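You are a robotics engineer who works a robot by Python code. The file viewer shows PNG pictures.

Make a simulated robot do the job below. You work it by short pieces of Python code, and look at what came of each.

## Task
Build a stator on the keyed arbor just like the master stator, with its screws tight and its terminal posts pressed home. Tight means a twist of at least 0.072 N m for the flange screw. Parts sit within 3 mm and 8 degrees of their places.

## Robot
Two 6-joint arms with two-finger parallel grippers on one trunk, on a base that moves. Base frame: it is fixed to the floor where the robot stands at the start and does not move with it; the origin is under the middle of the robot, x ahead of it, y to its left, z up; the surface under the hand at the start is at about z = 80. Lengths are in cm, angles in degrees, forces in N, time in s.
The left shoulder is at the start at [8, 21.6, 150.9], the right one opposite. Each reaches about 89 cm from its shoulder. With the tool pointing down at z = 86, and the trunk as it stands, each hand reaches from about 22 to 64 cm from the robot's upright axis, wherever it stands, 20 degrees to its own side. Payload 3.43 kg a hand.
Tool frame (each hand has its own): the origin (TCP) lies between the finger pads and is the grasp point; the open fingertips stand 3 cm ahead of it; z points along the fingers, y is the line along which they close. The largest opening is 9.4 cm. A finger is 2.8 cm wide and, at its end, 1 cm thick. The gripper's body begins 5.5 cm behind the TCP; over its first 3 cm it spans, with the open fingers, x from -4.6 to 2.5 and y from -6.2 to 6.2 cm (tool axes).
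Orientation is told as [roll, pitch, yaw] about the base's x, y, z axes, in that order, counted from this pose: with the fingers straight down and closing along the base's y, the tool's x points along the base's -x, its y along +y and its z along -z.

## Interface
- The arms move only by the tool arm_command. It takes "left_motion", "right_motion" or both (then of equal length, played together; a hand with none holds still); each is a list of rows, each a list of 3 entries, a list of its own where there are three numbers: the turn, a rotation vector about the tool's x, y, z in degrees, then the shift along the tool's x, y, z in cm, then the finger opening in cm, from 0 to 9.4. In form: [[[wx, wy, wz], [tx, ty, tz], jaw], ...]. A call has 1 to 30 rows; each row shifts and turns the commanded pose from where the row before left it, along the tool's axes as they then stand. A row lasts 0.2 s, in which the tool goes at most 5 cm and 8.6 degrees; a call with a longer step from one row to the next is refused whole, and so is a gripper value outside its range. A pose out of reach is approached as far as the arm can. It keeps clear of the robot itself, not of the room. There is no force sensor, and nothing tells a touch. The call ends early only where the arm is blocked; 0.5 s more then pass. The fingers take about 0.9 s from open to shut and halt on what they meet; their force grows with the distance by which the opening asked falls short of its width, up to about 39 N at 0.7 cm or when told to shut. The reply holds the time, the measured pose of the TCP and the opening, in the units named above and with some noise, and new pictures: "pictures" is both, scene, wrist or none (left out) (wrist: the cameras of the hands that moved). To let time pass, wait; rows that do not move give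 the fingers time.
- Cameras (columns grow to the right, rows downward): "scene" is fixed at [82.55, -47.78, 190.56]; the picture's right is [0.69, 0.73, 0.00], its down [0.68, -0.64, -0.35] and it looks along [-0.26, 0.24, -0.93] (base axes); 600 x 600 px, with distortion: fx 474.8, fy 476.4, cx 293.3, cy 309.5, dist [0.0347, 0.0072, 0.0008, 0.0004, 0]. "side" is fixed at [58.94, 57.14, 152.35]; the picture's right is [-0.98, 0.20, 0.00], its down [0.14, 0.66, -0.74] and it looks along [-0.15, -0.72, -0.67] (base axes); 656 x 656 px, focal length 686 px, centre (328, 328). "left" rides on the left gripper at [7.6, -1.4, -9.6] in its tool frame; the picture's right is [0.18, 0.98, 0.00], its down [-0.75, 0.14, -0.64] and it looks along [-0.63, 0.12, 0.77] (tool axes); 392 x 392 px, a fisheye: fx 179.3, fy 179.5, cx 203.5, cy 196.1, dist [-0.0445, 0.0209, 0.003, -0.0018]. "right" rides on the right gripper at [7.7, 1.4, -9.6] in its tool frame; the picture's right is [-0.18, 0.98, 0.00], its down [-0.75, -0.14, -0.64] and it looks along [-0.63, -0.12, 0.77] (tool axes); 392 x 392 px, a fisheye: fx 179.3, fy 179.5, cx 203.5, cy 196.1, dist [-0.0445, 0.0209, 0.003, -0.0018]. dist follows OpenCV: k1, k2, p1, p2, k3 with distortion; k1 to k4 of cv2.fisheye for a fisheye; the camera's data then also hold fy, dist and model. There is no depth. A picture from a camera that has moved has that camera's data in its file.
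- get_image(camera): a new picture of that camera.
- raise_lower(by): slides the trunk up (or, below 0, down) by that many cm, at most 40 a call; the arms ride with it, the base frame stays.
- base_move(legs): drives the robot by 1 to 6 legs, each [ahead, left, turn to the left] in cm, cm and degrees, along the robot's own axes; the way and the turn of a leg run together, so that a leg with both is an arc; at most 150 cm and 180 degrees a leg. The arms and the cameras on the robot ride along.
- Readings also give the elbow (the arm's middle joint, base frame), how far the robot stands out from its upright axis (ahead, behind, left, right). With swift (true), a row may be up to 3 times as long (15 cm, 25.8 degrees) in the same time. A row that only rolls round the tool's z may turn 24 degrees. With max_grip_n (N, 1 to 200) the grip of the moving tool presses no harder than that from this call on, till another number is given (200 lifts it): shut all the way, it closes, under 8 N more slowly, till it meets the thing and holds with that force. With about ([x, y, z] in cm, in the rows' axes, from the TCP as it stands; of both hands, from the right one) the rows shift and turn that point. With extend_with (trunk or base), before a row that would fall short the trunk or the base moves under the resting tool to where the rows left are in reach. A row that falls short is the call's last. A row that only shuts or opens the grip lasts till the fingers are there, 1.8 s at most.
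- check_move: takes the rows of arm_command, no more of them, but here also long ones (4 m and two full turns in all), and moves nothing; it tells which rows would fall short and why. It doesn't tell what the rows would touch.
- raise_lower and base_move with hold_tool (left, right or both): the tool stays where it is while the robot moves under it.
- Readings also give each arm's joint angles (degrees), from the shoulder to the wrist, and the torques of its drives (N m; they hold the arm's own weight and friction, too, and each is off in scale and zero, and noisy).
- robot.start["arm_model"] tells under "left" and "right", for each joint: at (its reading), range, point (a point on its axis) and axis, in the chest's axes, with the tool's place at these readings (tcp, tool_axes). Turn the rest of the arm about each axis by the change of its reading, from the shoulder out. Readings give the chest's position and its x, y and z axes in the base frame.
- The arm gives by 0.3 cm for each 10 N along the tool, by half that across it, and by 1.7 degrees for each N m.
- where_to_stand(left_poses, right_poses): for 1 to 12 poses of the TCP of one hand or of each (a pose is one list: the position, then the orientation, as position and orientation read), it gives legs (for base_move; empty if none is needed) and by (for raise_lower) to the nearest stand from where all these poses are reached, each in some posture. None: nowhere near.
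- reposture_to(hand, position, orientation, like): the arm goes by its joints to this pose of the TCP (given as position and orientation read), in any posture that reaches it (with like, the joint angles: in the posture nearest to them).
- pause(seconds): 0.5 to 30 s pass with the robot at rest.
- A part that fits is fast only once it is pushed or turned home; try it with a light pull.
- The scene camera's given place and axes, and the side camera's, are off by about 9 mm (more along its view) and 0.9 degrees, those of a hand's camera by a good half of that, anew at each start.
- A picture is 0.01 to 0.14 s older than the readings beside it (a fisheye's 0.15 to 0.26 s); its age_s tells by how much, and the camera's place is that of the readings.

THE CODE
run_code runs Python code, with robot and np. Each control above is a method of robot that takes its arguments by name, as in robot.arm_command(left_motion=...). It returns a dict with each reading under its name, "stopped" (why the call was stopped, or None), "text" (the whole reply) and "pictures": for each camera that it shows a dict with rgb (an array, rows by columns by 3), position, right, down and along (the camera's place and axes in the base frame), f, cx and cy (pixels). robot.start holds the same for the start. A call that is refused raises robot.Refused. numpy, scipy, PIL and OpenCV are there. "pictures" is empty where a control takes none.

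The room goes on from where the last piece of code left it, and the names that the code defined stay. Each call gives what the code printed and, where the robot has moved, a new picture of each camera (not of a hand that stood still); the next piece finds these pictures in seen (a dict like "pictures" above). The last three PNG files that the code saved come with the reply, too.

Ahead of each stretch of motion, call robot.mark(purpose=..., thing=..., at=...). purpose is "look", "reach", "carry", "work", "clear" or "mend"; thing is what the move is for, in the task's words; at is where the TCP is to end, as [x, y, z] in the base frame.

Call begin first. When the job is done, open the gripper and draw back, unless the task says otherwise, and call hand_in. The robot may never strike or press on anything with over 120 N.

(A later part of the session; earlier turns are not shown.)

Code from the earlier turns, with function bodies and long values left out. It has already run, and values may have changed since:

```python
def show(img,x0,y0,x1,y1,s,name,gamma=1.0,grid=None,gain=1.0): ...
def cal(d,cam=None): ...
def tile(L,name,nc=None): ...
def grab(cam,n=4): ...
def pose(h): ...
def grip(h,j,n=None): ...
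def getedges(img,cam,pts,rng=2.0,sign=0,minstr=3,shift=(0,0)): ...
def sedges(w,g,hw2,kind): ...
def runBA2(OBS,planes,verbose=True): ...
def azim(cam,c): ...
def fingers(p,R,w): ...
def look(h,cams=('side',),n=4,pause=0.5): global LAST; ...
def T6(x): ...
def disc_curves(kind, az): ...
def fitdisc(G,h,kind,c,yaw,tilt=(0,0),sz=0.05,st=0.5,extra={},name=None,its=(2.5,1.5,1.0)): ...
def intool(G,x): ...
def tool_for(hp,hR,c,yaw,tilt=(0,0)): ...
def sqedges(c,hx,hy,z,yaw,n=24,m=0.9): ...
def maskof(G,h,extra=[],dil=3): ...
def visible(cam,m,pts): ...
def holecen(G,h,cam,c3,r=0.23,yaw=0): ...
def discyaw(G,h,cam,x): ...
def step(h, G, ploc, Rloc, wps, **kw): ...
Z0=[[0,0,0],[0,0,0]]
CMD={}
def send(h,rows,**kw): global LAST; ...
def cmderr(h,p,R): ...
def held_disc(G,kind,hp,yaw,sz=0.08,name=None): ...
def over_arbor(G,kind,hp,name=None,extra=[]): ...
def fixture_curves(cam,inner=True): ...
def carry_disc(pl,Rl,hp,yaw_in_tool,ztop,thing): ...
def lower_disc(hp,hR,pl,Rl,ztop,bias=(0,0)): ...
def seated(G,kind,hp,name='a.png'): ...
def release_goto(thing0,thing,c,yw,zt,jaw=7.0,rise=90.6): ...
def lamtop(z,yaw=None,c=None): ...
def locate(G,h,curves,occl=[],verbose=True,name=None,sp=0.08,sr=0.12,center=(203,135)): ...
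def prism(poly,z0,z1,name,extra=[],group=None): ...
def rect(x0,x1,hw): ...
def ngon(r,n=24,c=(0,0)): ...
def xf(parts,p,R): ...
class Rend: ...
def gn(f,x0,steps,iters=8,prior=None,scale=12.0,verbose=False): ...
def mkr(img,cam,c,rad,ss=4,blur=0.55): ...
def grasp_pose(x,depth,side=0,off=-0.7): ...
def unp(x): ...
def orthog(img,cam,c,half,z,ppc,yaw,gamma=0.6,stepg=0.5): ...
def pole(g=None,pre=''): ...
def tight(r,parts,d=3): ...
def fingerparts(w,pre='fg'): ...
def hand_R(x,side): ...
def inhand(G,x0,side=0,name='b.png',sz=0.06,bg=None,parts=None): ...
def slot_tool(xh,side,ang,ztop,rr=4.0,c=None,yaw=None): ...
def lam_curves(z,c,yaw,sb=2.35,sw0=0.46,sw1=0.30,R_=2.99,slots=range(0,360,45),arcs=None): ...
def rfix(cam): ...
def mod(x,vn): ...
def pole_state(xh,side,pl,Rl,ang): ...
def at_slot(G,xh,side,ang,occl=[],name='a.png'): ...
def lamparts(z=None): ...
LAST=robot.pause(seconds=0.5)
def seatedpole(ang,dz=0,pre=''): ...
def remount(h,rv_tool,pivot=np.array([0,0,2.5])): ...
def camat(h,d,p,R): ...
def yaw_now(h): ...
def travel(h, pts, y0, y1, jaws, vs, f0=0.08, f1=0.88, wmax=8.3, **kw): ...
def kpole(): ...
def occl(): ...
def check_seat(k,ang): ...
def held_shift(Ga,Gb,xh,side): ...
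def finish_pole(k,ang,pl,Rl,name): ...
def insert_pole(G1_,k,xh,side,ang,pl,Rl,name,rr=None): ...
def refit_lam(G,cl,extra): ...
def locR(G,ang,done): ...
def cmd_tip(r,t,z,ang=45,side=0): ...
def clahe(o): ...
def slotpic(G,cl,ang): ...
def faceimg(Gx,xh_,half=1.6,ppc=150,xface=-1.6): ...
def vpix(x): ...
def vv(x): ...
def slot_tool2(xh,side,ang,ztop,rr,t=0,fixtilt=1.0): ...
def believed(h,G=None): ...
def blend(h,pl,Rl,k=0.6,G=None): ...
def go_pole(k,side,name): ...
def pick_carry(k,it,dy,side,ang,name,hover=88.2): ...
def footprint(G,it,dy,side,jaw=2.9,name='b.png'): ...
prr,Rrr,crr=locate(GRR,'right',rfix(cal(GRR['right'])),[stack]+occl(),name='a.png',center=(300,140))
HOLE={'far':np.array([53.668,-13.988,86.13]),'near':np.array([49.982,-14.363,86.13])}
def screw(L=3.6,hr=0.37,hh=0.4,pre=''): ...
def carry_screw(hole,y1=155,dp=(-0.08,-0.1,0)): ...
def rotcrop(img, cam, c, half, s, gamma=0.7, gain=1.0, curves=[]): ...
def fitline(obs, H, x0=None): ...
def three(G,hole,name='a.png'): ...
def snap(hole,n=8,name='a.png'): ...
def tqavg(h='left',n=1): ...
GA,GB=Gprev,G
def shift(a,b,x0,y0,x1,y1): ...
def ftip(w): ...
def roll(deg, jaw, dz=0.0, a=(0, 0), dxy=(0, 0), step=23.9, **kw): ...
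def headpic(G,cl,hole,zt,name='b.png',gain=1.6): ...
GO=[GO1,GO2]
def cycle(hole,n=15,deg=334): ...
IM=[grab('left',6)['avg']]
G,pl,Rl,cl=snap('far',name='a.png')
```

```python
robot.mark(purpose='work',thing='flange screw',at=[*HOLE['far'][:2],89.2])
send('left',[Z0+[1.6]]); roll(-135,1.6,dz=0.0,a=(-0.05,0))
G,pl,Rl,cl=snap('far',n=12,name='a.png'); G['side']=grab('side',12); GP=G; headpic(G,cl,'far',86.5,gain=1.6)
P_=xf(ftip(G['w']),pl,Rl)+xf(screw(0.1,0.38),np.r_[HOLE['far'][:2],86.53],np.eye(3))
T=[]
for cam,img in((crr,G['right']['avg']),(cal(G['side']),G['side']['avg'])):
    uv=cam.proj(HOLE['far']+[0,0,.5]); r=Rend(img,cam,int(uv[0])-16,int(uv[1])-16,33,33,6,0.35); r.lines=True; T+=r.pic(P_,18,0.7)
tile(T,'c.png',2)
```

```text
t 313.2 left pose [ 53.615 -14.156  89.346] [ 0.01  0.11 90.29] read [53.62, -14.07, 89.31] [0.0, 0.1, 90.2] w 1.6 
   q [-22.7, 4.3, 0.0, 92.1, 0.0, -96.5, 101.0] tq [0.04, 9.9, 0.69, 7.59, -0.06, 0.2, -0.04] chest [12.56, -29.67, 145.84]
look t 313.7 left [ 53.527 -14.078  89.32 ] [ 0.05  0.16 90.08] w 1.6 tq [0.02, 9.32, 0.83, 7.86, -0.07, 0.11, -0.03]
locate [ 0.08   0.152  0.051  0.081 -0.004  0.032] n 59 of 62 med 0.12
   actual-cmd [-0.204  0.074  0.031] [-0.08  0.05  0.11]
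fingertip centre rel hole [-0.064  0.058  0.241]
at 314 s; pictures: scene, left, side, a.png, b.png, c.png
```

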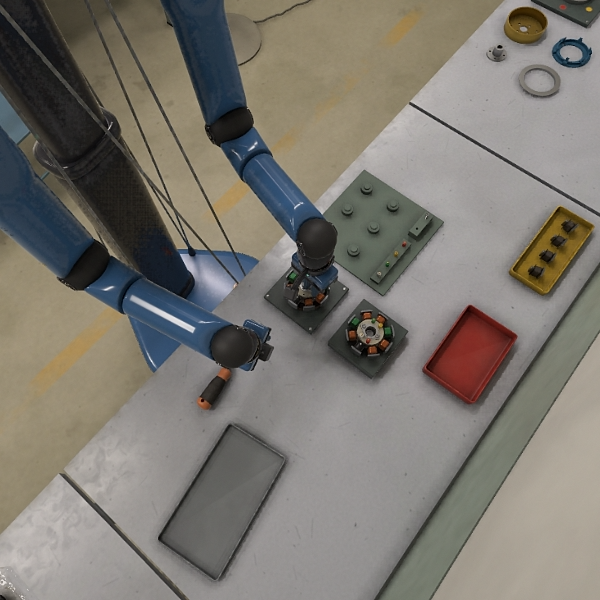

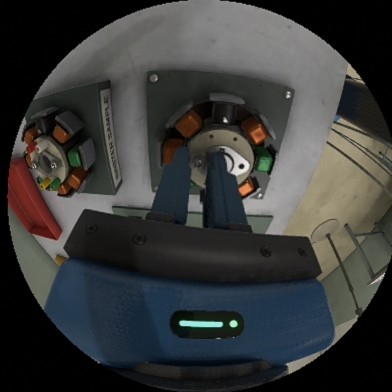

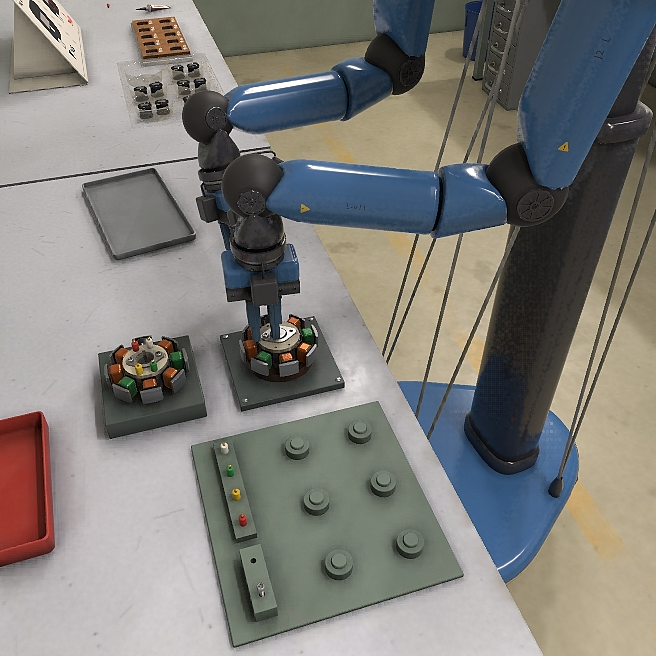

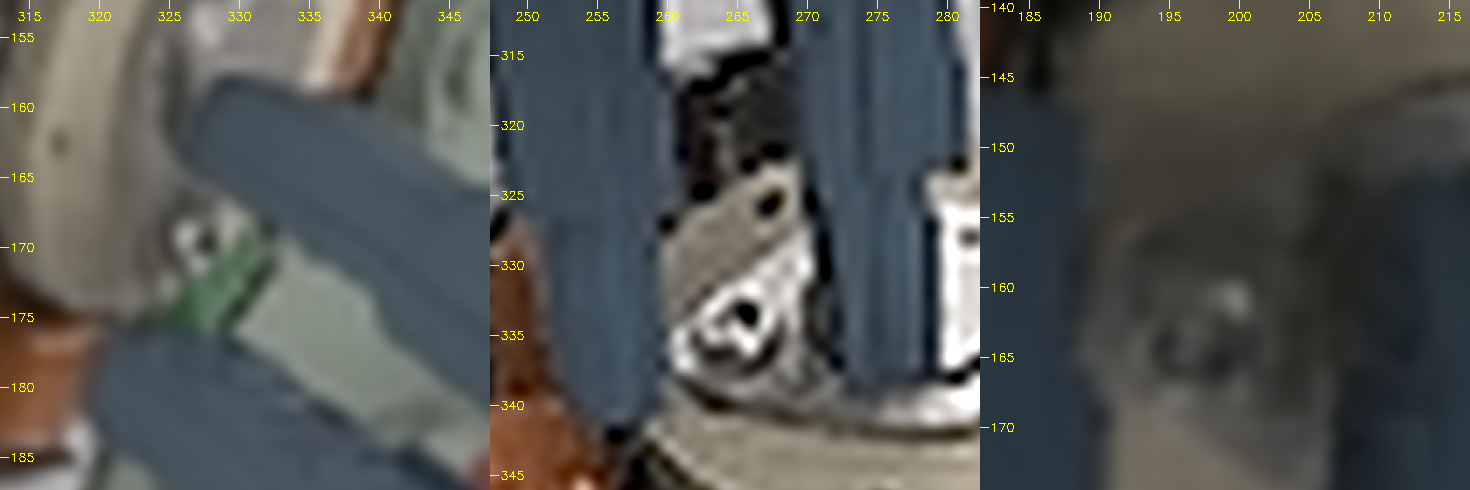

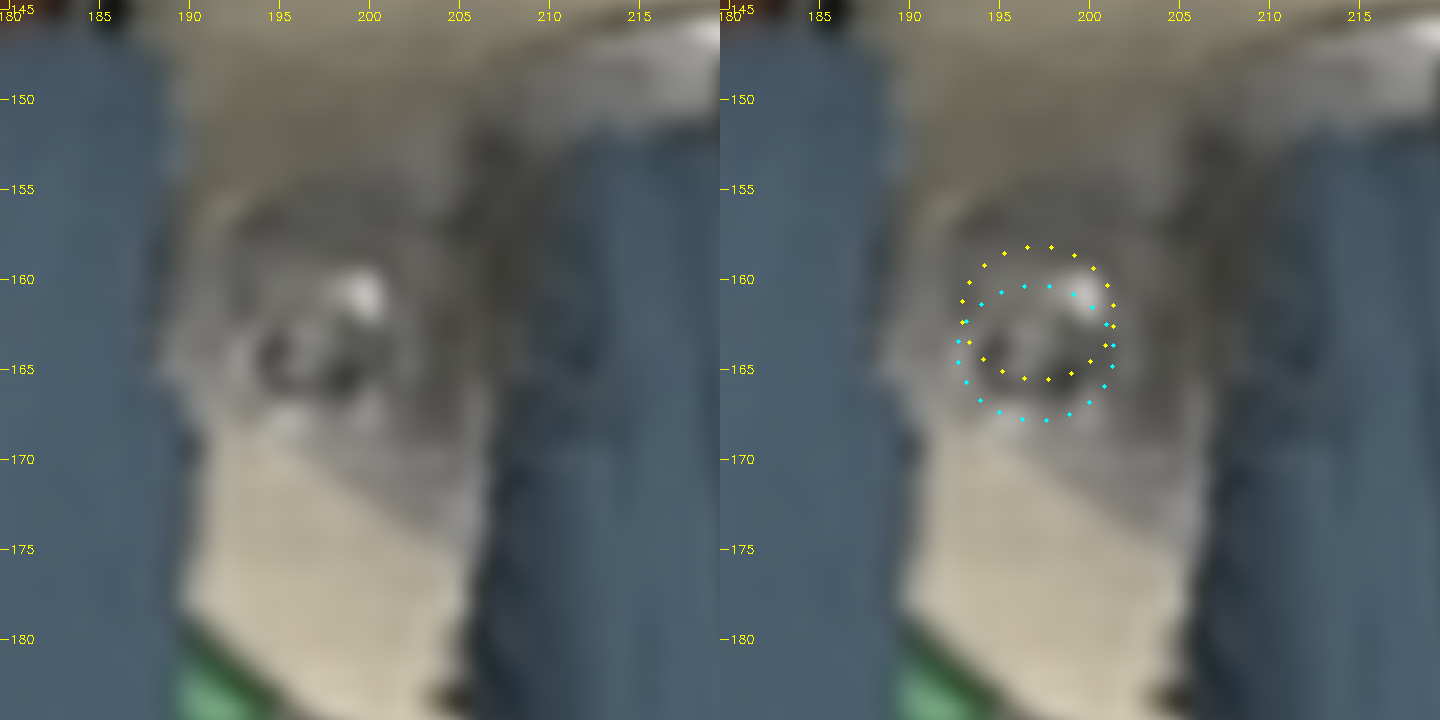

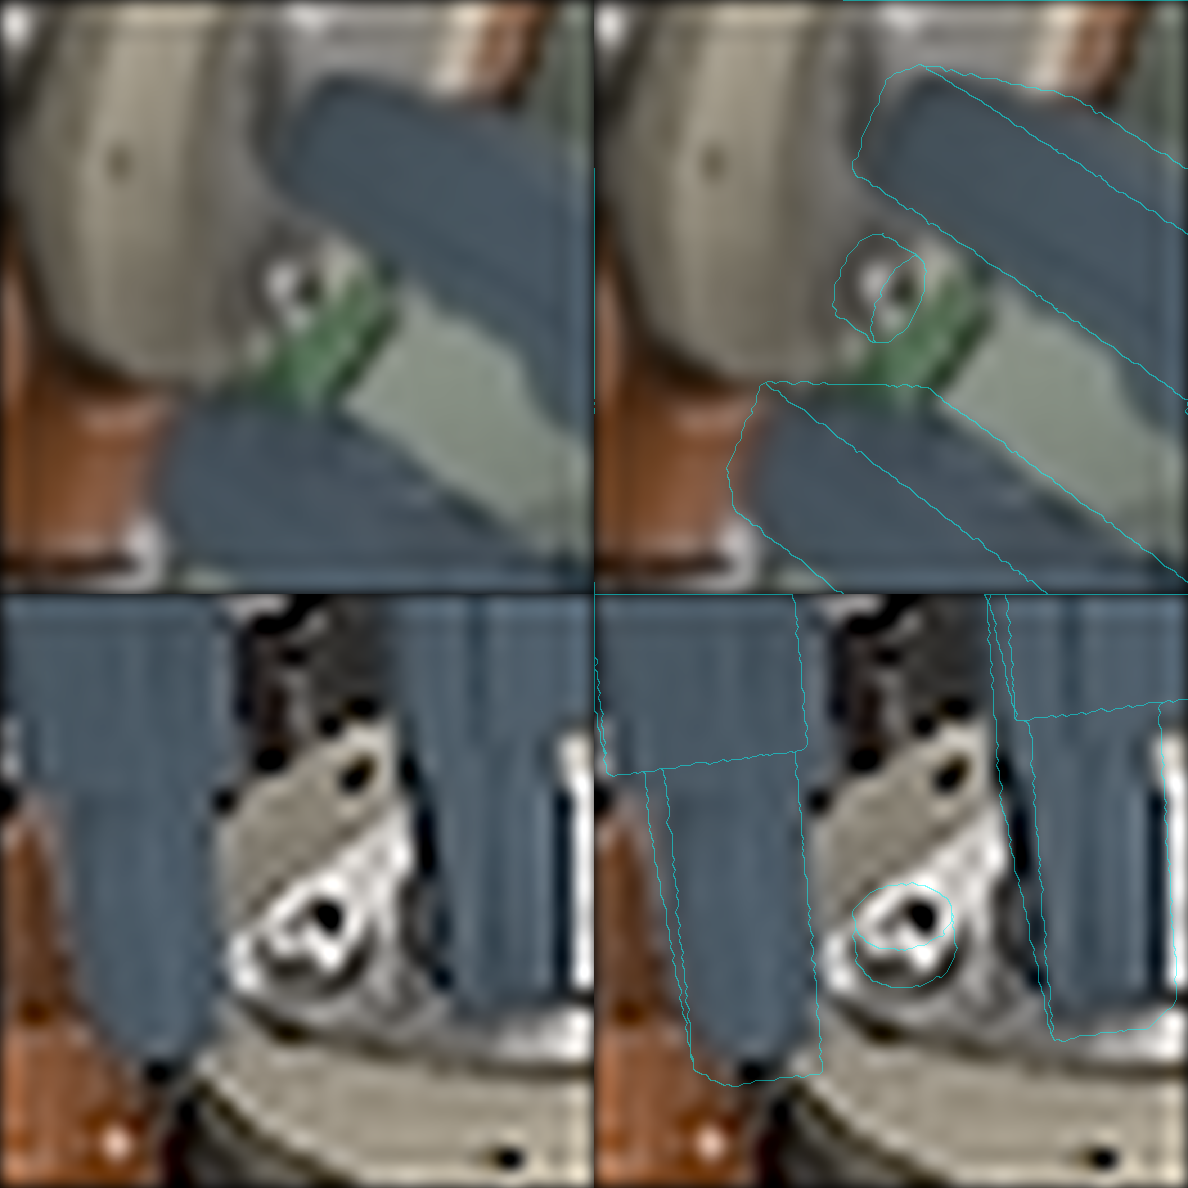

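```python
roll(-65,1.5,dz=0.17,a=(-0.05,0),dxy=(0.02,-0.02))
G,pl,Rl,cl=snap('far',n=12,name=None); GO.append(G); headpic(G,cl,'far',86.5,gain=1.0); print(CMD['left'][0])
```

```text
t 315.4 left pose [ 53.69  -14.024  89.229] [ -0.05   0.07 155.15] read [53.62, -14.08, 89.26] [0.0, -0.2, 155.1] w 1.52 
   q [-22.7, 4.6, 0.0, 91.6, 0.1, -96.2, 165.9] tq [0.21, 9.17, 0.68, 6.61, -0.07, 0.46, 0.0] chest [12.53, -29.68, 145.85]
look t 315.9 left [ 53.696 -14.025  89.222] [ -0.03   0.05 155.14] w 1.52 tq [0.25, 9.07, 0.83, 6.99, -0.1, 0.31, 0.05]
locate [-0.032 -0.031  0.016 -0.041  0.084  0.075] n 39 of 39 med 0.1
   actual-cmd [-0.213 -0.065  0.069] [-0.04  0.02  0.22]
fingertip centre rel hole [-0.006 -0.07   0.109]
[ 53.876 -13.991  89.17 ]
at 316 s; pictures: scene, left, side, b.png
```

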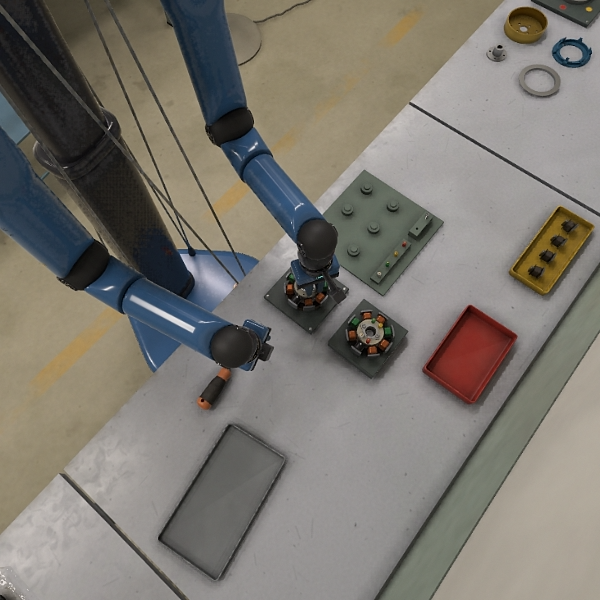

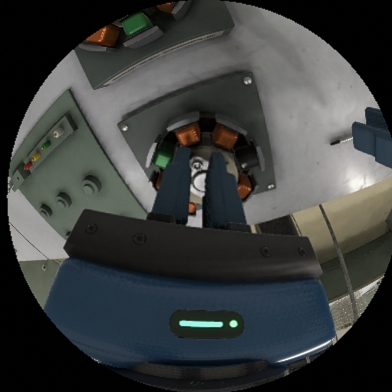

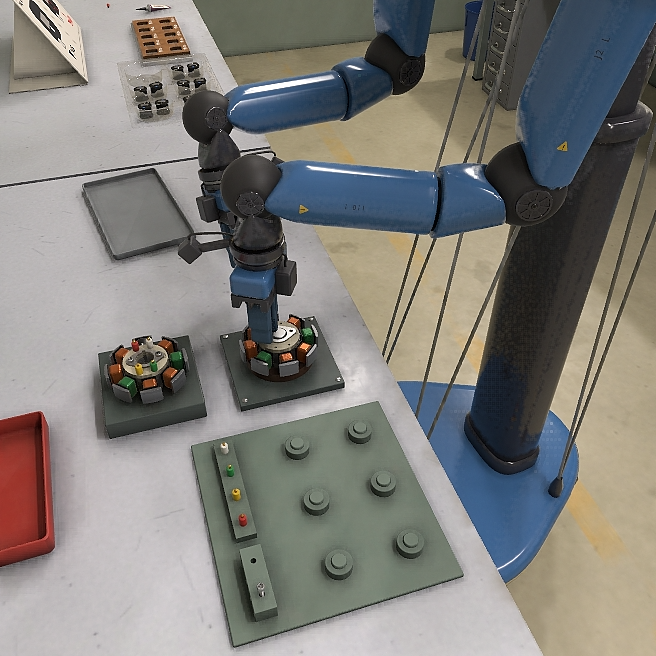

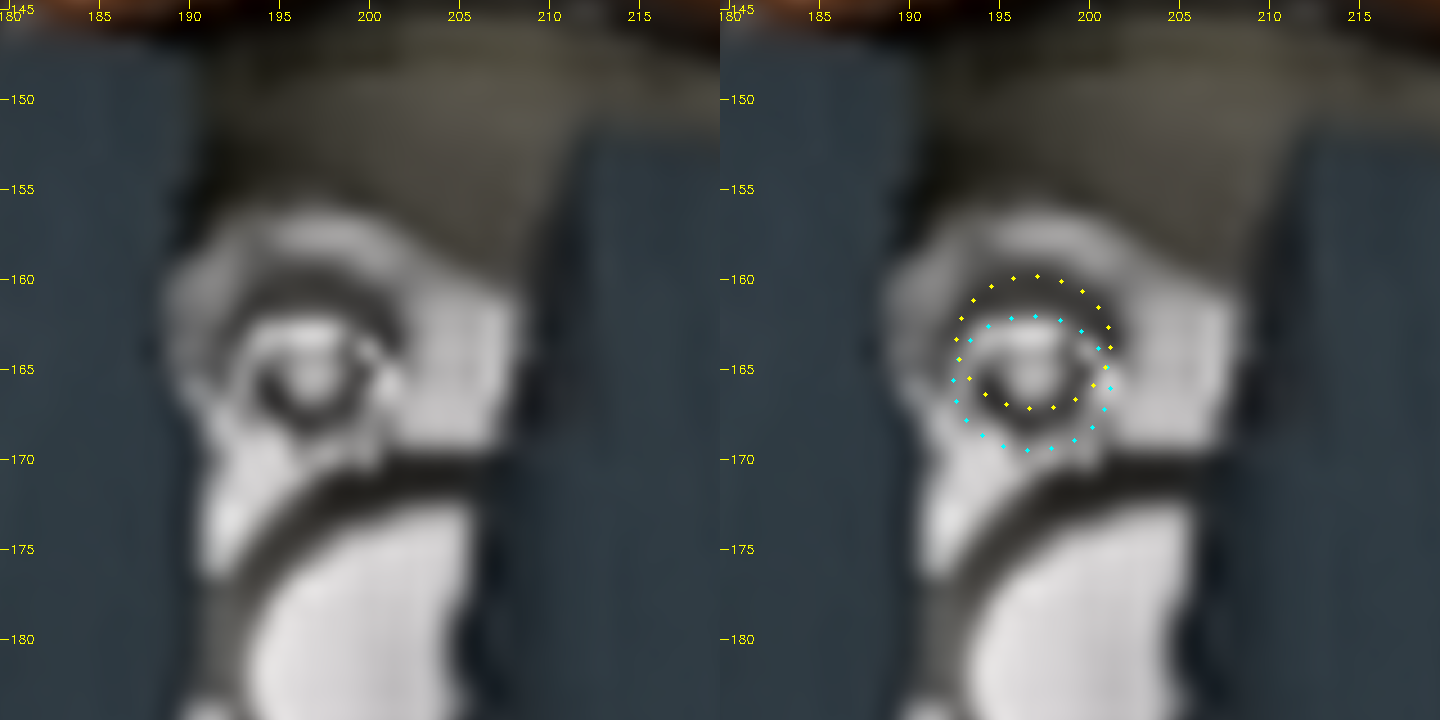

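```python
grip('left',0.0,35); IM=[grab('left',6)['avg']]; W=[LAST['left_width']]
for i in range(5):
    roll(15,0,a=(-0.05,0)); IM.append(grab('left',6)['avg']); W.append(LAST['left_width'])
    if LAST['left_width']<0.5: break
print(W)
G,pl,Rl,cl=snap('far',name=None)
tile([show(g,187,152,212,177,14,None,0.8,gain=1.6,grid=5) for g in IM],'a.png',3)
```

```text
t 317.0 left pose [ 53.718 -14.009  89.229] [ -0.1   -0.01 155.22] read [53.65, -14.06, 89.26] [0.2, -0.1, 155.4] w 0.72 
   q [-22.7, 4.7, 0.0, 91.5, 0.0, -96.3, 165.9] tq [-0.23, 9.3, 0.86, 6.92, -0.19, 0.23, 0.06] chest [12.51, -29.68, 145.84]
t 317.7 left pose [ 53.746 -14.105  89.294] [  0.05  -0.1  140.06] read [53.7, -14.11, 89.15] [0.2, -0.1, 140.0] w 0.72 
   q [-22.7, 4.7, 0.0, 91.4, 0.0, -96.3, 150.8] tq [0.75, 7.68, 0.94, 7.31, -0.34, -0.02, -0.01] chest [12.53, -29.7, 145.84]
t 318.4 left pose [ 53.666 -14.085  89.283] [  0.17  -0.06 124.81] read [53.59, -14.16, 89.18] [0.2, -0.1, 124.8] w 0.72 
   q [-22.7, 4.7, 0.0, 91.5, 0.1, -96.3, 135.5] tq [-0.05, 9.09, 0.7, 6.8, -0.2, 0.22, -0.07] chest [12.51, -29.69, 145.85]
t 319.0 left pose [ 53.844 -14.156  89.124] [  0.08   0.06 109.86] read [53.64, -14.2, 89.2] [0.2, -0.2, 109.9] w 0.72 
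   q [-22.8, 4.6, 0.0, 91.5, 0.0, -96.3, 120.7] tq [0.48, 8.86, 0.81, 6.82, -0.34, 0.22, 0.0] chest [12.51, -29.7, 145.85]
t 319.6 left pose [ 53.715 -14.266  89.26 ] [ 0.34  0.14 94.81] read [53.62, -14.22, 89.19] [0.3, 0.1, 94.8] w 0.73 
   q [-22.7, 4.7, 0.0, 91.4, 0.2, -96.4, 105.6] tq [1.45, 8.83, 0.87, 7.11, -0.78, 0.15, -0.1] chest [12.52, -29.8, 145.85]
t 320.4 left pose [ 53.608 -14.143  89.229] [ 0.23  0.2  79.73] read [53.5, -14.16, 89.21] [0.2, 0.1, 79.7] w 0.73 
   q [-22.8, 4.6, 0.0, 91.5, 0.2, -96.3, 90.5] tq [0.48, 8.92, 0.65, 7.29, -0.67, 0.64, -0.06] chest [12.49, -29.75, 145.85]
[0.72, 0.72, 0.72, 0.72, 0.73, 0.73]
look t 320.9 left [ 53.608 -14.145  89.227] [ 0.21  0.21 79.69] w 0.73 tq [0.96, 9.2, 0.73, 7.11, -0.64, 0.54, -0.03]
locate [ 0.021  0.069  0.011  0.032 -0.032  0.048] n 62 of 64 med 0.12
   actual-cmd [-0.193 -0.058  0.068] [-0.14  0.21 -0.27]
fingertip centre rel hole [-0.05  -0.096  0.108]
at 321 s; pictures: scene, left, side, a.png
```

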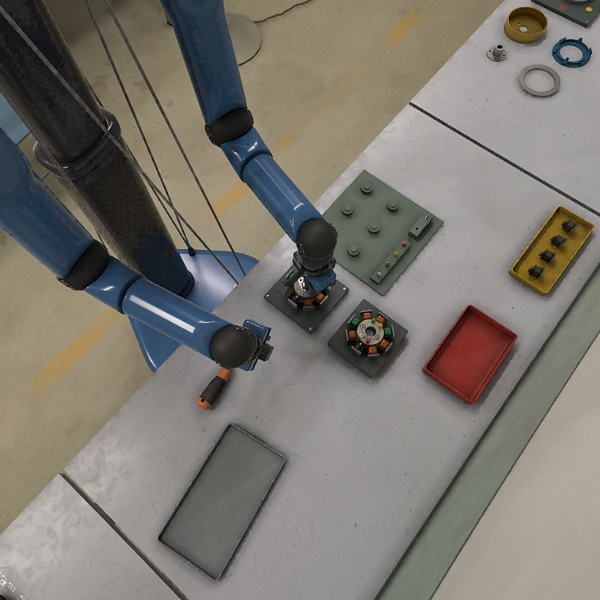

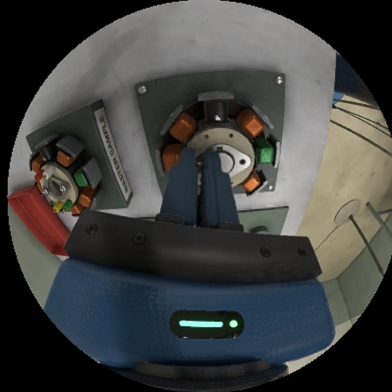

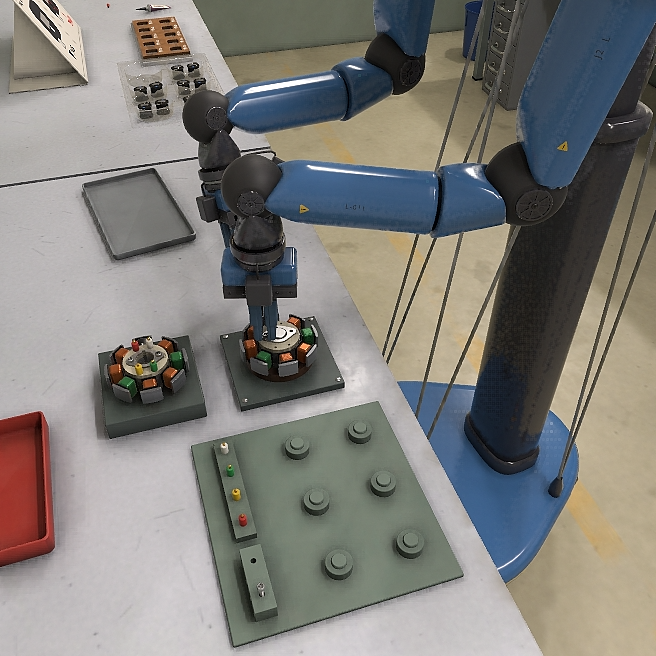

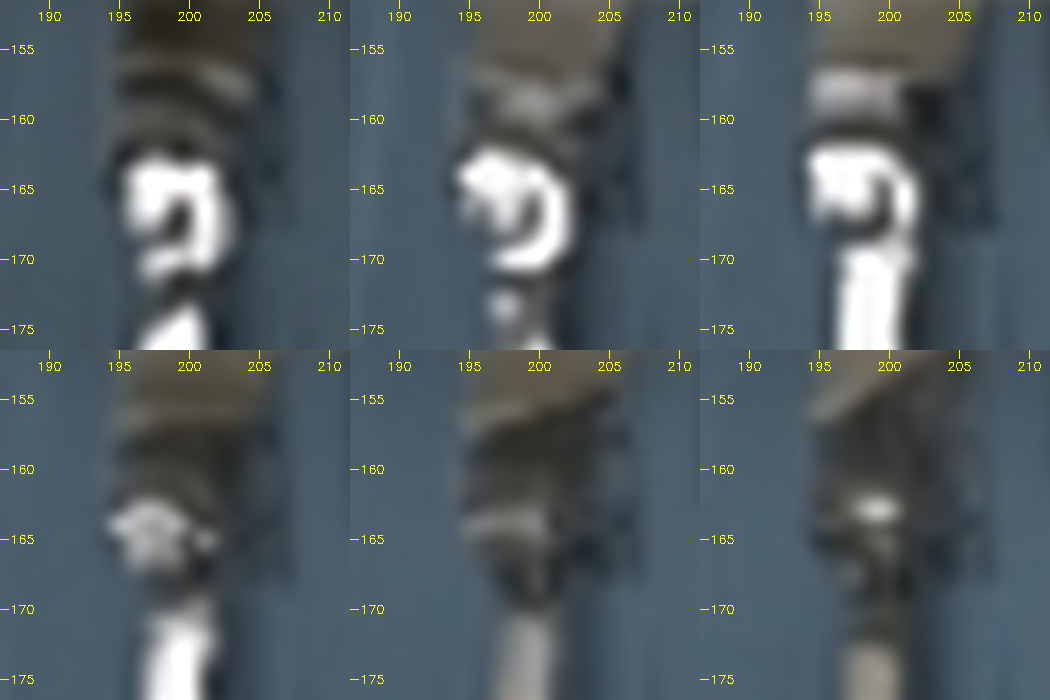

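```python
TQ=[]
for i in range(6):
    roll(22,0,a=(0,0)); TQ.append(LAST['left_joint torques'][6]); W.append(LAST['left_width'])
    if abs(LAST['left_width']-0.725)>0.025 or TQ[-1]<-0.17: break
print(W,TQ)
G,pl,Rl,cl=snap('far',name='a.png')
```

```text
t 321.5 left pose [ 53.591 -14.129  89.2  ] [ 0.3   0.36 57.54] read [53.47, -14.23, 89.18] [0.2, 0.2, 57.5] w 0.73 
   q [-22.7, 4.7, 0.0, 91.4, 0.2, -96.5, 68.2] tq [1.09, 9.11, 0.88, 7.27, -0.51, 0.51, 0.02] chest [12.34, -29.77, 145.81]
t 322.1 left pose [ 53.645 -14.121  89.207] [ 0.02  0.17 35.65] read [53.45, -14.21, 89.19] [0.1, 0.1, 35.7] w 0.74 
   q [-22.7, 4.5, 0.0, 91.6, 0.1, -96.3, 46.4] tq [0.51, 10.22, 0.81, 6.97, -0.21, 0.7, -0.06] chest [12.3, -29.78, 145.82]
t 322.9 left pose [ 53.636 -14.17   89.121] [-0.02  0.29 13.7 ] read [53.63, -14.08, 89.2] [0.1, 0.2, 13.7] w 0.74 
   q [-22.7, 4.6, 0.0, 91.5, 0.0, -96.3, 24.3] tq [0.41, 8.89, 0.68, 6.55, -0.13, 0.25, 0.0] chest [12.35, -29.75, 145.81]
t 323.5 left pose [ 53.746 -14.156  89.085] [-0.02  0.18 -8.31] read [53.67, -14.09, 89.2] [0.1, 0.1, -8.2] w 0.73 
   q [-22.7, 4.6, 0.0, 91.6, 0.0, -96.3, 2.5] tq [-0.43, 8.28, 0.69, 6.22, 0.2, -0.06, -0.04] chest [12.39, -29.72, 145.81]
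t 324.1 left pose [ 53.699 -14.111  89.193] [ -0.19   0.17 -30.27] read [53.61, -14.06, 89.2] [-0.1, 0.0, -30.4] w 0.73 
   q [-22.6, 4.6, 0.0, 91.6, 0.1, -96.2, -19.7] tq [0.97, 7.35, 0.88, 6.93, -0.41, -0.17, 0.03] chest [12.43, -29.66, 145.74]
t 324.7 left pose [ 53.758 -14.136  89.189] [ -0.11  -0.01 -51.98] read [53.57, -14.06, 89.2] [-0.1, 0.0, -51.8] w 0.74 
   q [-22.6, 4.6, 0.0, 91.6, 0.1, -96.2, -41.3] tq [0.32, 7.56, 0.8, 6.95, -0.41, -0.02, -0.03] chest [12.42, -29.68, 145.75]
[0.72, 0.72, 0.72, 0.72, 0.73, 0.73, 0.73, 0.74, 0.74, 0.73, 0.73, 0.74] [0.02, -0.06, 0.0, -0.04, 0.03, -0.03]
look t 325.2 left [ 53.76  -14.142  89.186] [ -0.11   0.01 -52.15] w 0.74 tq [0.35, 8.18, 0.94, 6.95, -0.17, 0.16, -0.02]
locate [-0.02   0.01   0.08   0.143 -0.055  0.081] n 64 of 64 med 0.06
   actual-cmd [-0.082 -0.112  0.096] [ 0.08  0.04 -0.07]
fingertip centre rel hole [ 0.07  -0.139  0.136]
at 325 s; pictures: scene, left, side, a.png
```

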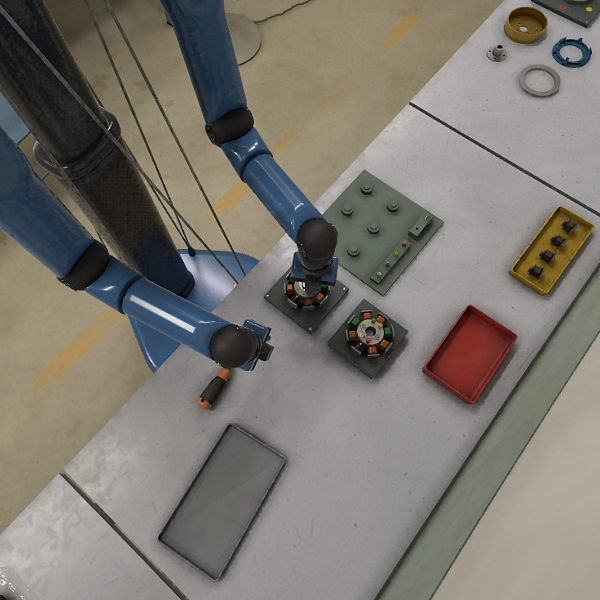

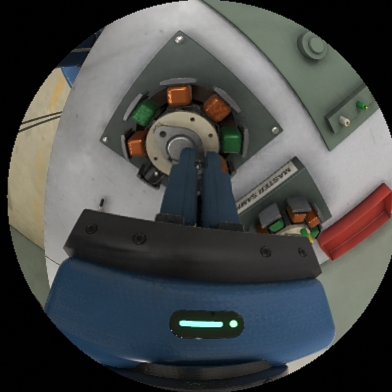

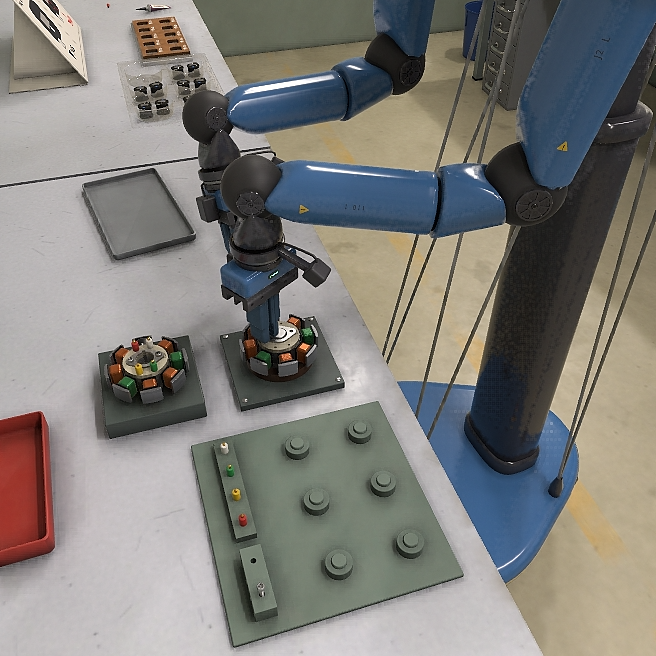

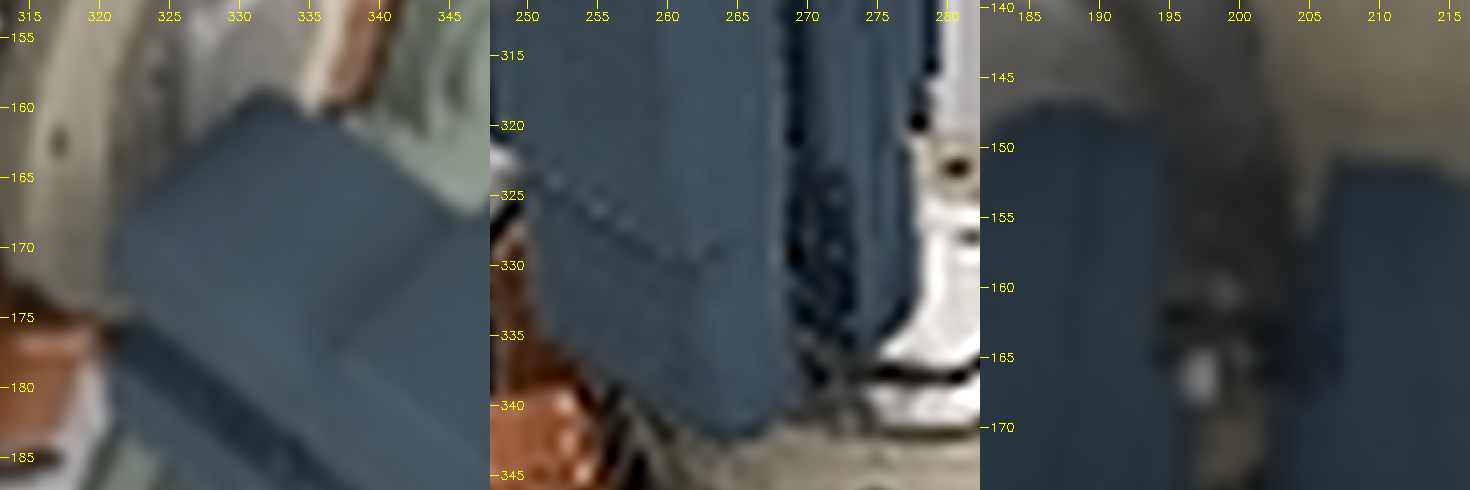

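```python
for i in range(6):
    roll(21,0,a=(0,0)); TQ.append(LAST['left_joint torques'][6]); W.append(LAST['left_width'])
    if abs(LAST['left_width']-0.735)>0.025 or TQ[-1]<-0.17: break
print(W,TQ)
G,pl,Rl,cl=snap('far',name='a.png')
```

```text
t 325.8 left pose [ 53.658 -14.23   89.348] [ -0.2    0.06 -73.21] read [53.69, -14.13, 89.27] [-0.2, 0.0, -73.0] w 0.74 
   q [-22.8, 4.6, 0.0, 91.5, 0.1, -96.3, -62.4] tq [-0.11, 8.19, 0.68, 6.91, -0.29, 0.24, 0.02] chest [12.39, -29.67, 145.74]
t 326.4 left pose [ 53.734 -14.243  89.173] [ -0.23  -0.06 -94.26] read [53.66, -14.14, 89.23] [-0.4, -0.2, -94.3] w 0.74 
   q [-22.7, 4.7, 0.0, 91.4, 0.2, -96.4, -83.4] tq [1.35, 8.04, 0.7, 6.99, -0.85, 0.08, -0.09] chest [12.41, -29.75, 145.86]
t 327.0 left pose [ 53.52  -14.191  89.125] [  -0.22   -0.45 -115.3 ] read [53.6, -14.1, 89.07] [-0.1, -0.4, -115.2] w 0.77 
   q [-22.6, 4.6, 0.0, 91.5, 0.5, -96.4, -104.6] tq [1.05, 8.6, 0.86, 7.14, -0.75, 0.5, -0.02] chest [12.47, -29.71, 145.77]
[0.72, 0.72, 0.72, 0.72, 0.73, 0.73, 0.73, 0.74, 0.74, 0.73, 0.73, 0.74, 0.74, 0.74, 0.77] [0.02, -0.06, 0.0, -0.04, 0.03, -0.03, 0.02, -0.09, -0.02]
look t 327.5 left [ 53.517 -14.185  89.121] [  -0.22   -0.42 -115.36] w 0.77 tq [0.98, 8.88, 0.85, 6.92, -0.64, 0.48, -0.04]
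locate [-0.36  -0.022 -0.072 -0.232 -1.32   0.02 ] n 58 of 61 med 0.12
   actual-cmd [-0.665 -0.189 -0.12 ] [-0.52 -0.94 -0.34]
fingertip centre rel hole [-0.462 -0.247 -0.08 ]
at 327 s; pictures: scene, left, side, a.png
```

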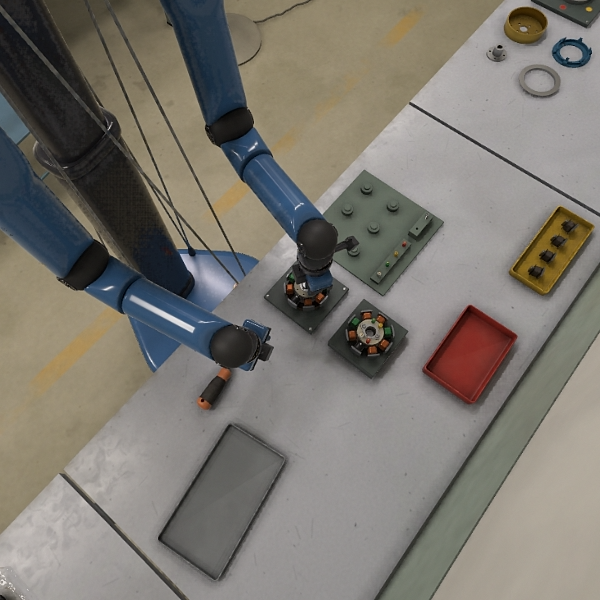

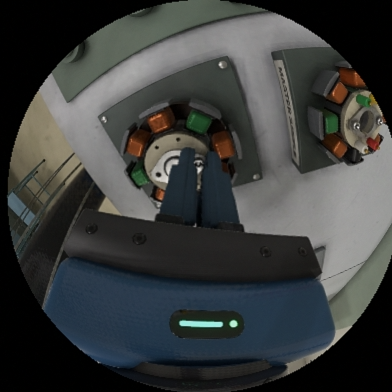

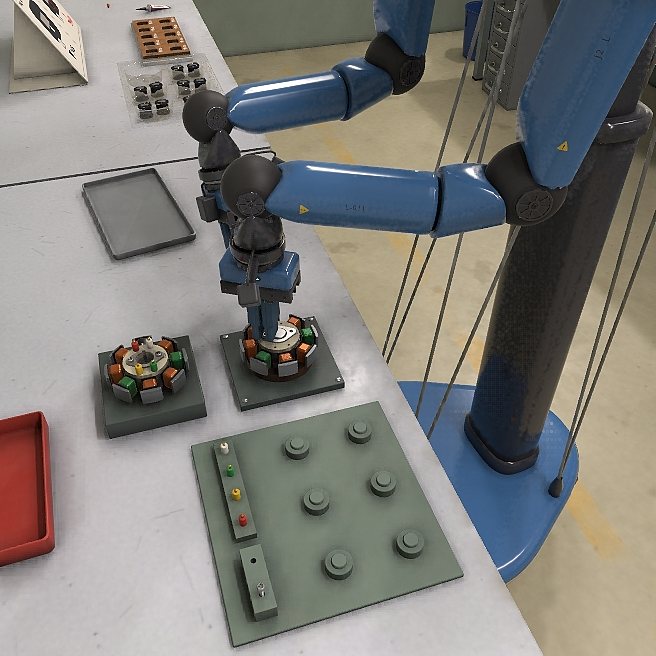

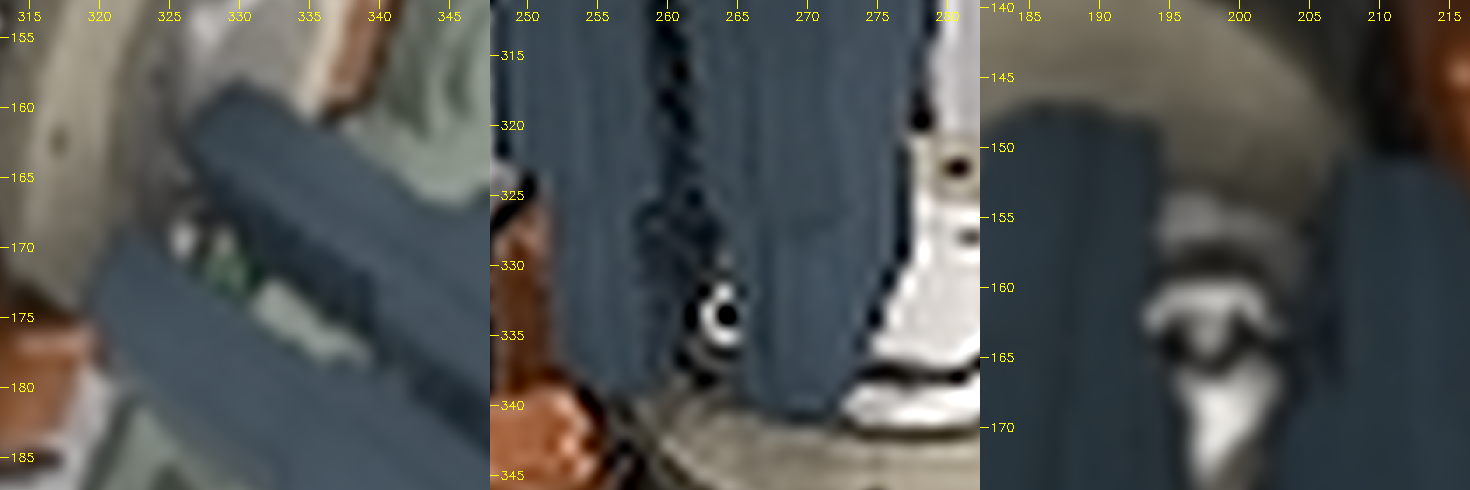

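```python
send('left',[Z0+[1.5]]); roll(-270,1.5,dz=-0.07,a=(0,0))
G,pl,Rl,cl=snap('far',n=12,name=None); GO.append(G); headpic(G,cl,'far',86.5,gain=1.0); print(CMD['left'][0],yaw_now('left'))
tile([show(g['left']['avg'],185,152,210,177,19,None,0.9,gain=1.0,grid=5) for g in GO[-3:]],'a.png',3)
```

```text
t 331.1 left pose [ 53.665 -14.106  89.196] [  0.18  -0.01 155.02] read [53.56, -14.15, 89.23] [0.2, -0.1, 155.0] w 1.47 
   q [-22.6, 4.5, 0.0, 91.7, 0.1, -96.3, 165.7] tq [0.14, 9.76, 0.8, 7.35, -0.05, 0.18, 0.1] chest [12.39, -29.66, 145.78]
look t 331.6 left [ 53.666 -14.111  89.199] [  0.19  -0.03 154.91] w 1.47 tq [0.01, 9.61, 0.75, 7.9, -0.11, 0.21, 0.0]
locate [-0.063  0.09   0.037  0.035  0.025  0.094] n 39 of 39 med 0.07
   actual-cmd [-0.219 -0.002 -0.004] [-0.12  0.13  0.  ]
fingertip centre rel hole [-0.072 -0.039  0.106]
[ 53.822 -14.019  89.24 ] 154.99999999999986
at 332 s; pictures: scene, left, side, b.png, a.png
```

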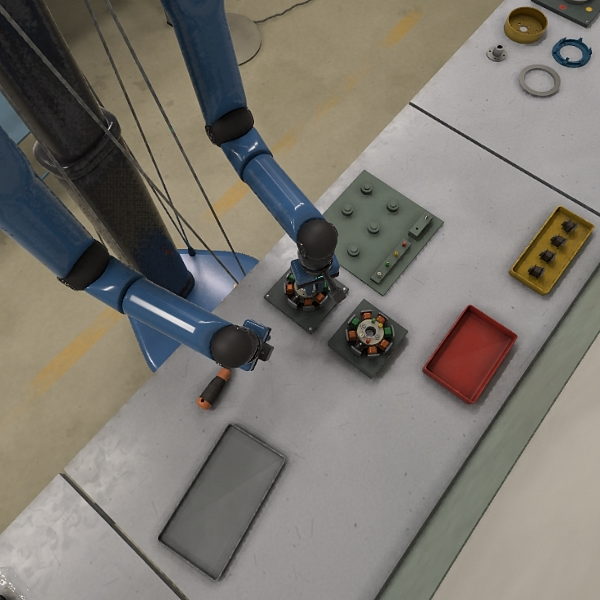

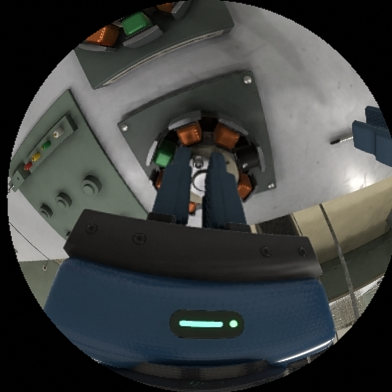

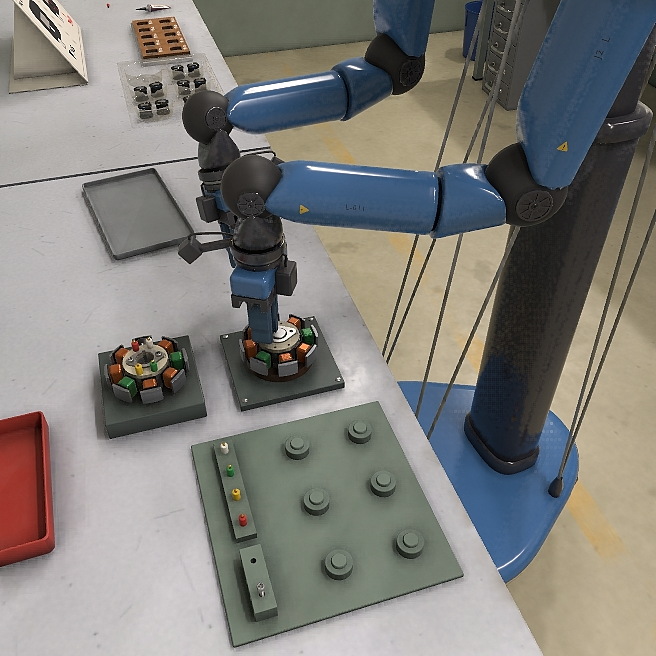

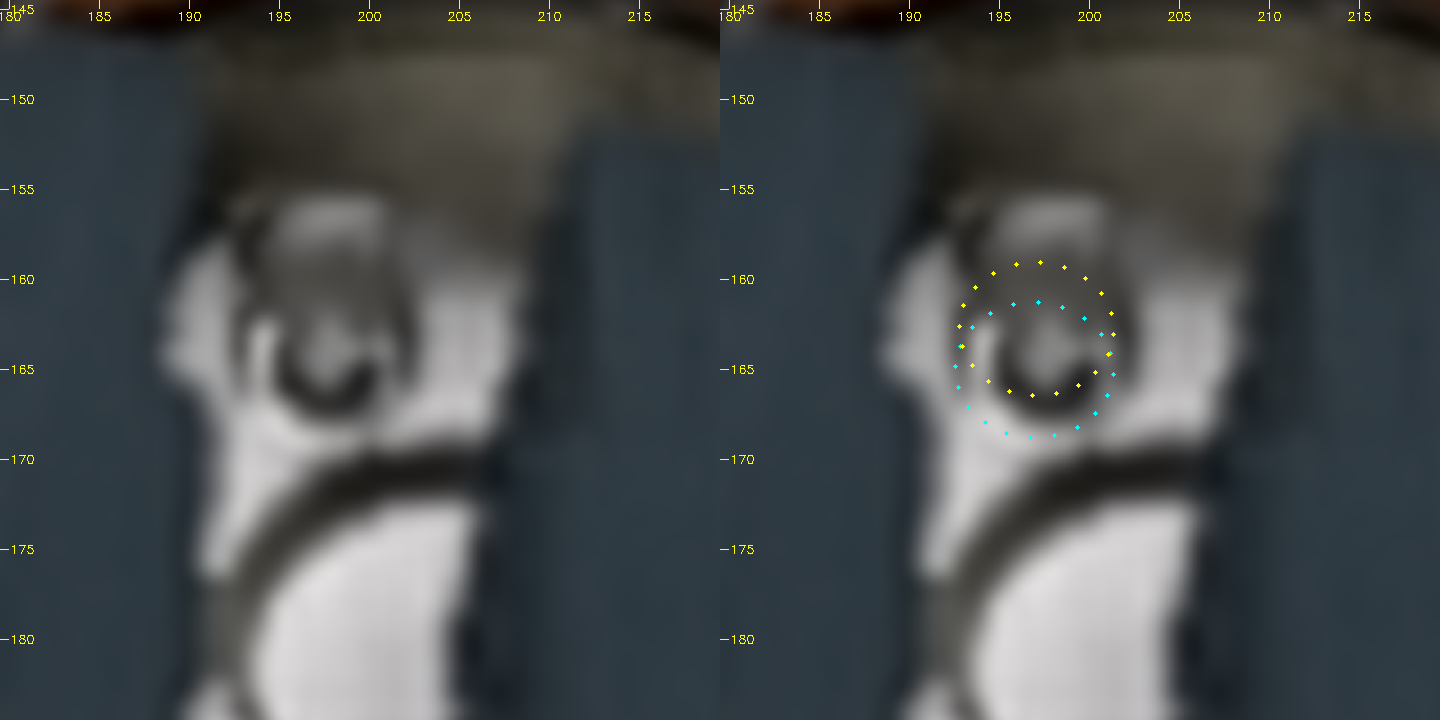

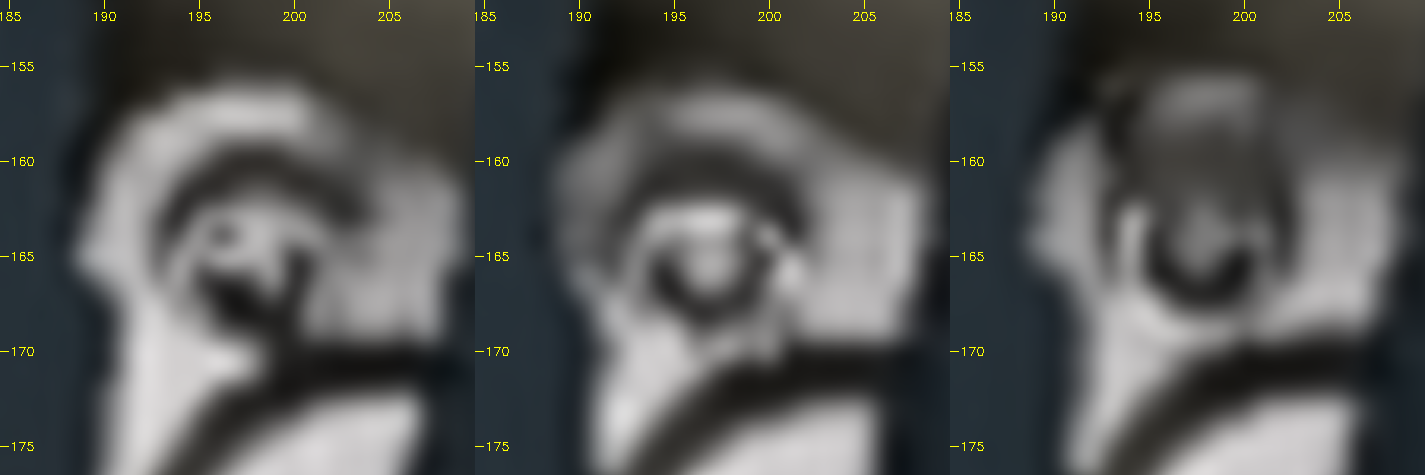

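```python
grip('left',0.0,39); IM=[grab('left',6)['avg']]; W=[LAST['left_width']]; TQ=[LAST['left_joint torques'][6]]
for i in range(5):
    roll(10,0,a=(0,0)); IM.append(grab('left',6)['avg']); W.append(LAST['left_width']); TQ.append(LAST['left_joint torques'][6])
    if LAST['left_width']<0.5: break
print(W,TQ)
G,pl,Rl,cl=snap('far',name=None)
tile([show(g,187,152,212,177,16,None,0.9,gain=1.1,grid=5) for g in IM],'a.png',3)
```

```text
t 332.3 left pose [ 53.619 -14.141  89.308] [  0.11  -0.04 154.93] read [53.65, -14.01, 89.25] [0.2, -0.1, 154.9] w 0.77 
   q [-22.6, 4.5, 0.0, 91.7, 0.1, -96.4, 165.6] tq [0.07, 9.92, 0.75, 7.45, -0.13, 0.19, 0.04] chest [12.38, -29.67, 145.79]
t 332.9 left pose [ 53.778 -14.159  89.173] [  0.16   0.01 145.15] read [53.67, -14.03, 89.23] [0.2, -0.2, 145.1] w 0.76 
   q [-22.6, 4.6, 0.0, 91.7, 0.1, -96.4, 155.8] tq [0.18, 9.85, 0.88, 7.62, -0.12, 0.14, 0.02] chest [12.39, -29.67, 145.78]
t 333.4 left pose [ 53.706 -14.048  89.165] [  0.23  -0.22 134.84] read [53.66, -14.09, 89.3] [0.3, -0.2, 134.8] w 0.75 
   q [-22.7, 4.7, 0.0, 91.5, 0.1, -96.5, 145.6] tq [0.32, 10.43, 0.88, 7.85, -0.15, 0.17, 0.06] chest [12.42, -29.66, 145.78]
t 334.0 left pose [ 53.695 -14.175  89.233] [  0.28   0.33 125.07] read [53.64, -14.07, 89.33] [0.2, 0.3, 125.1] w 0.77 
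   q [-22.5, 4.4, 0.0, 91.8, 0.4, -96.2, 135.6] tq [0.47, 9.91, 0.78, 8.58, -0.09, 0.28, -0.05] chest [12.41, -29.66, 145.78]
t 334.5 left pose [ 53.712 -14.138  89.252] [  0.3    0.34 115.04] read [53.63, -14.1, 89.33] [0.2, 0.3, 115.2] w 0.74 
   q [-22.5, 4.5, 0.0, 91.7, 0.4, -96.2, 125.7] tq [-0.11, 9.52, 0.75, 8.32, -0.25, 0.26, -0.02] chest [12.37, -29.68, 145.79]
t 335.1 left pose [ 53.713 -14.181  89.338] [  0.21   0.36 104.87] read [53.62, -14.12, 89.32] [0.3, 0.3, 104.8] w 0.73 
   q [-22.6, 4.5, 0.0, 91.7, 0.3, -96.2, 115.6] tq [-0.1, 9.24, 0.62, 8.15, -0.23, 0.32, 0.08] chest [12.38, -29.67, 145.78]
[0.77, 0.76, 0.75, 0.77, 0.74, 0.73] [0.04, 0.02, 0.06, -0.05, -0.02, 0.08]
look t 335.6 left [ 53.705 -14.181  89.337] [  0.19   0.36 104.87] w 0.71 tq [0.26, 9.45, 0.76, 7.93, -0.09, 0.22, 0.11]
locate [-0.069  0.181 -0.119  0.007  0.04  -0.023] n 58 of 63 med 0.11
   actual-cmd [-0.186  0.019 -0.022] [-0.39  0.14 -0.16]
fingertip centre rel hole [-0.039 -0.032  0.088]
at 336 s; pictures: scene, left, side, a.png
```

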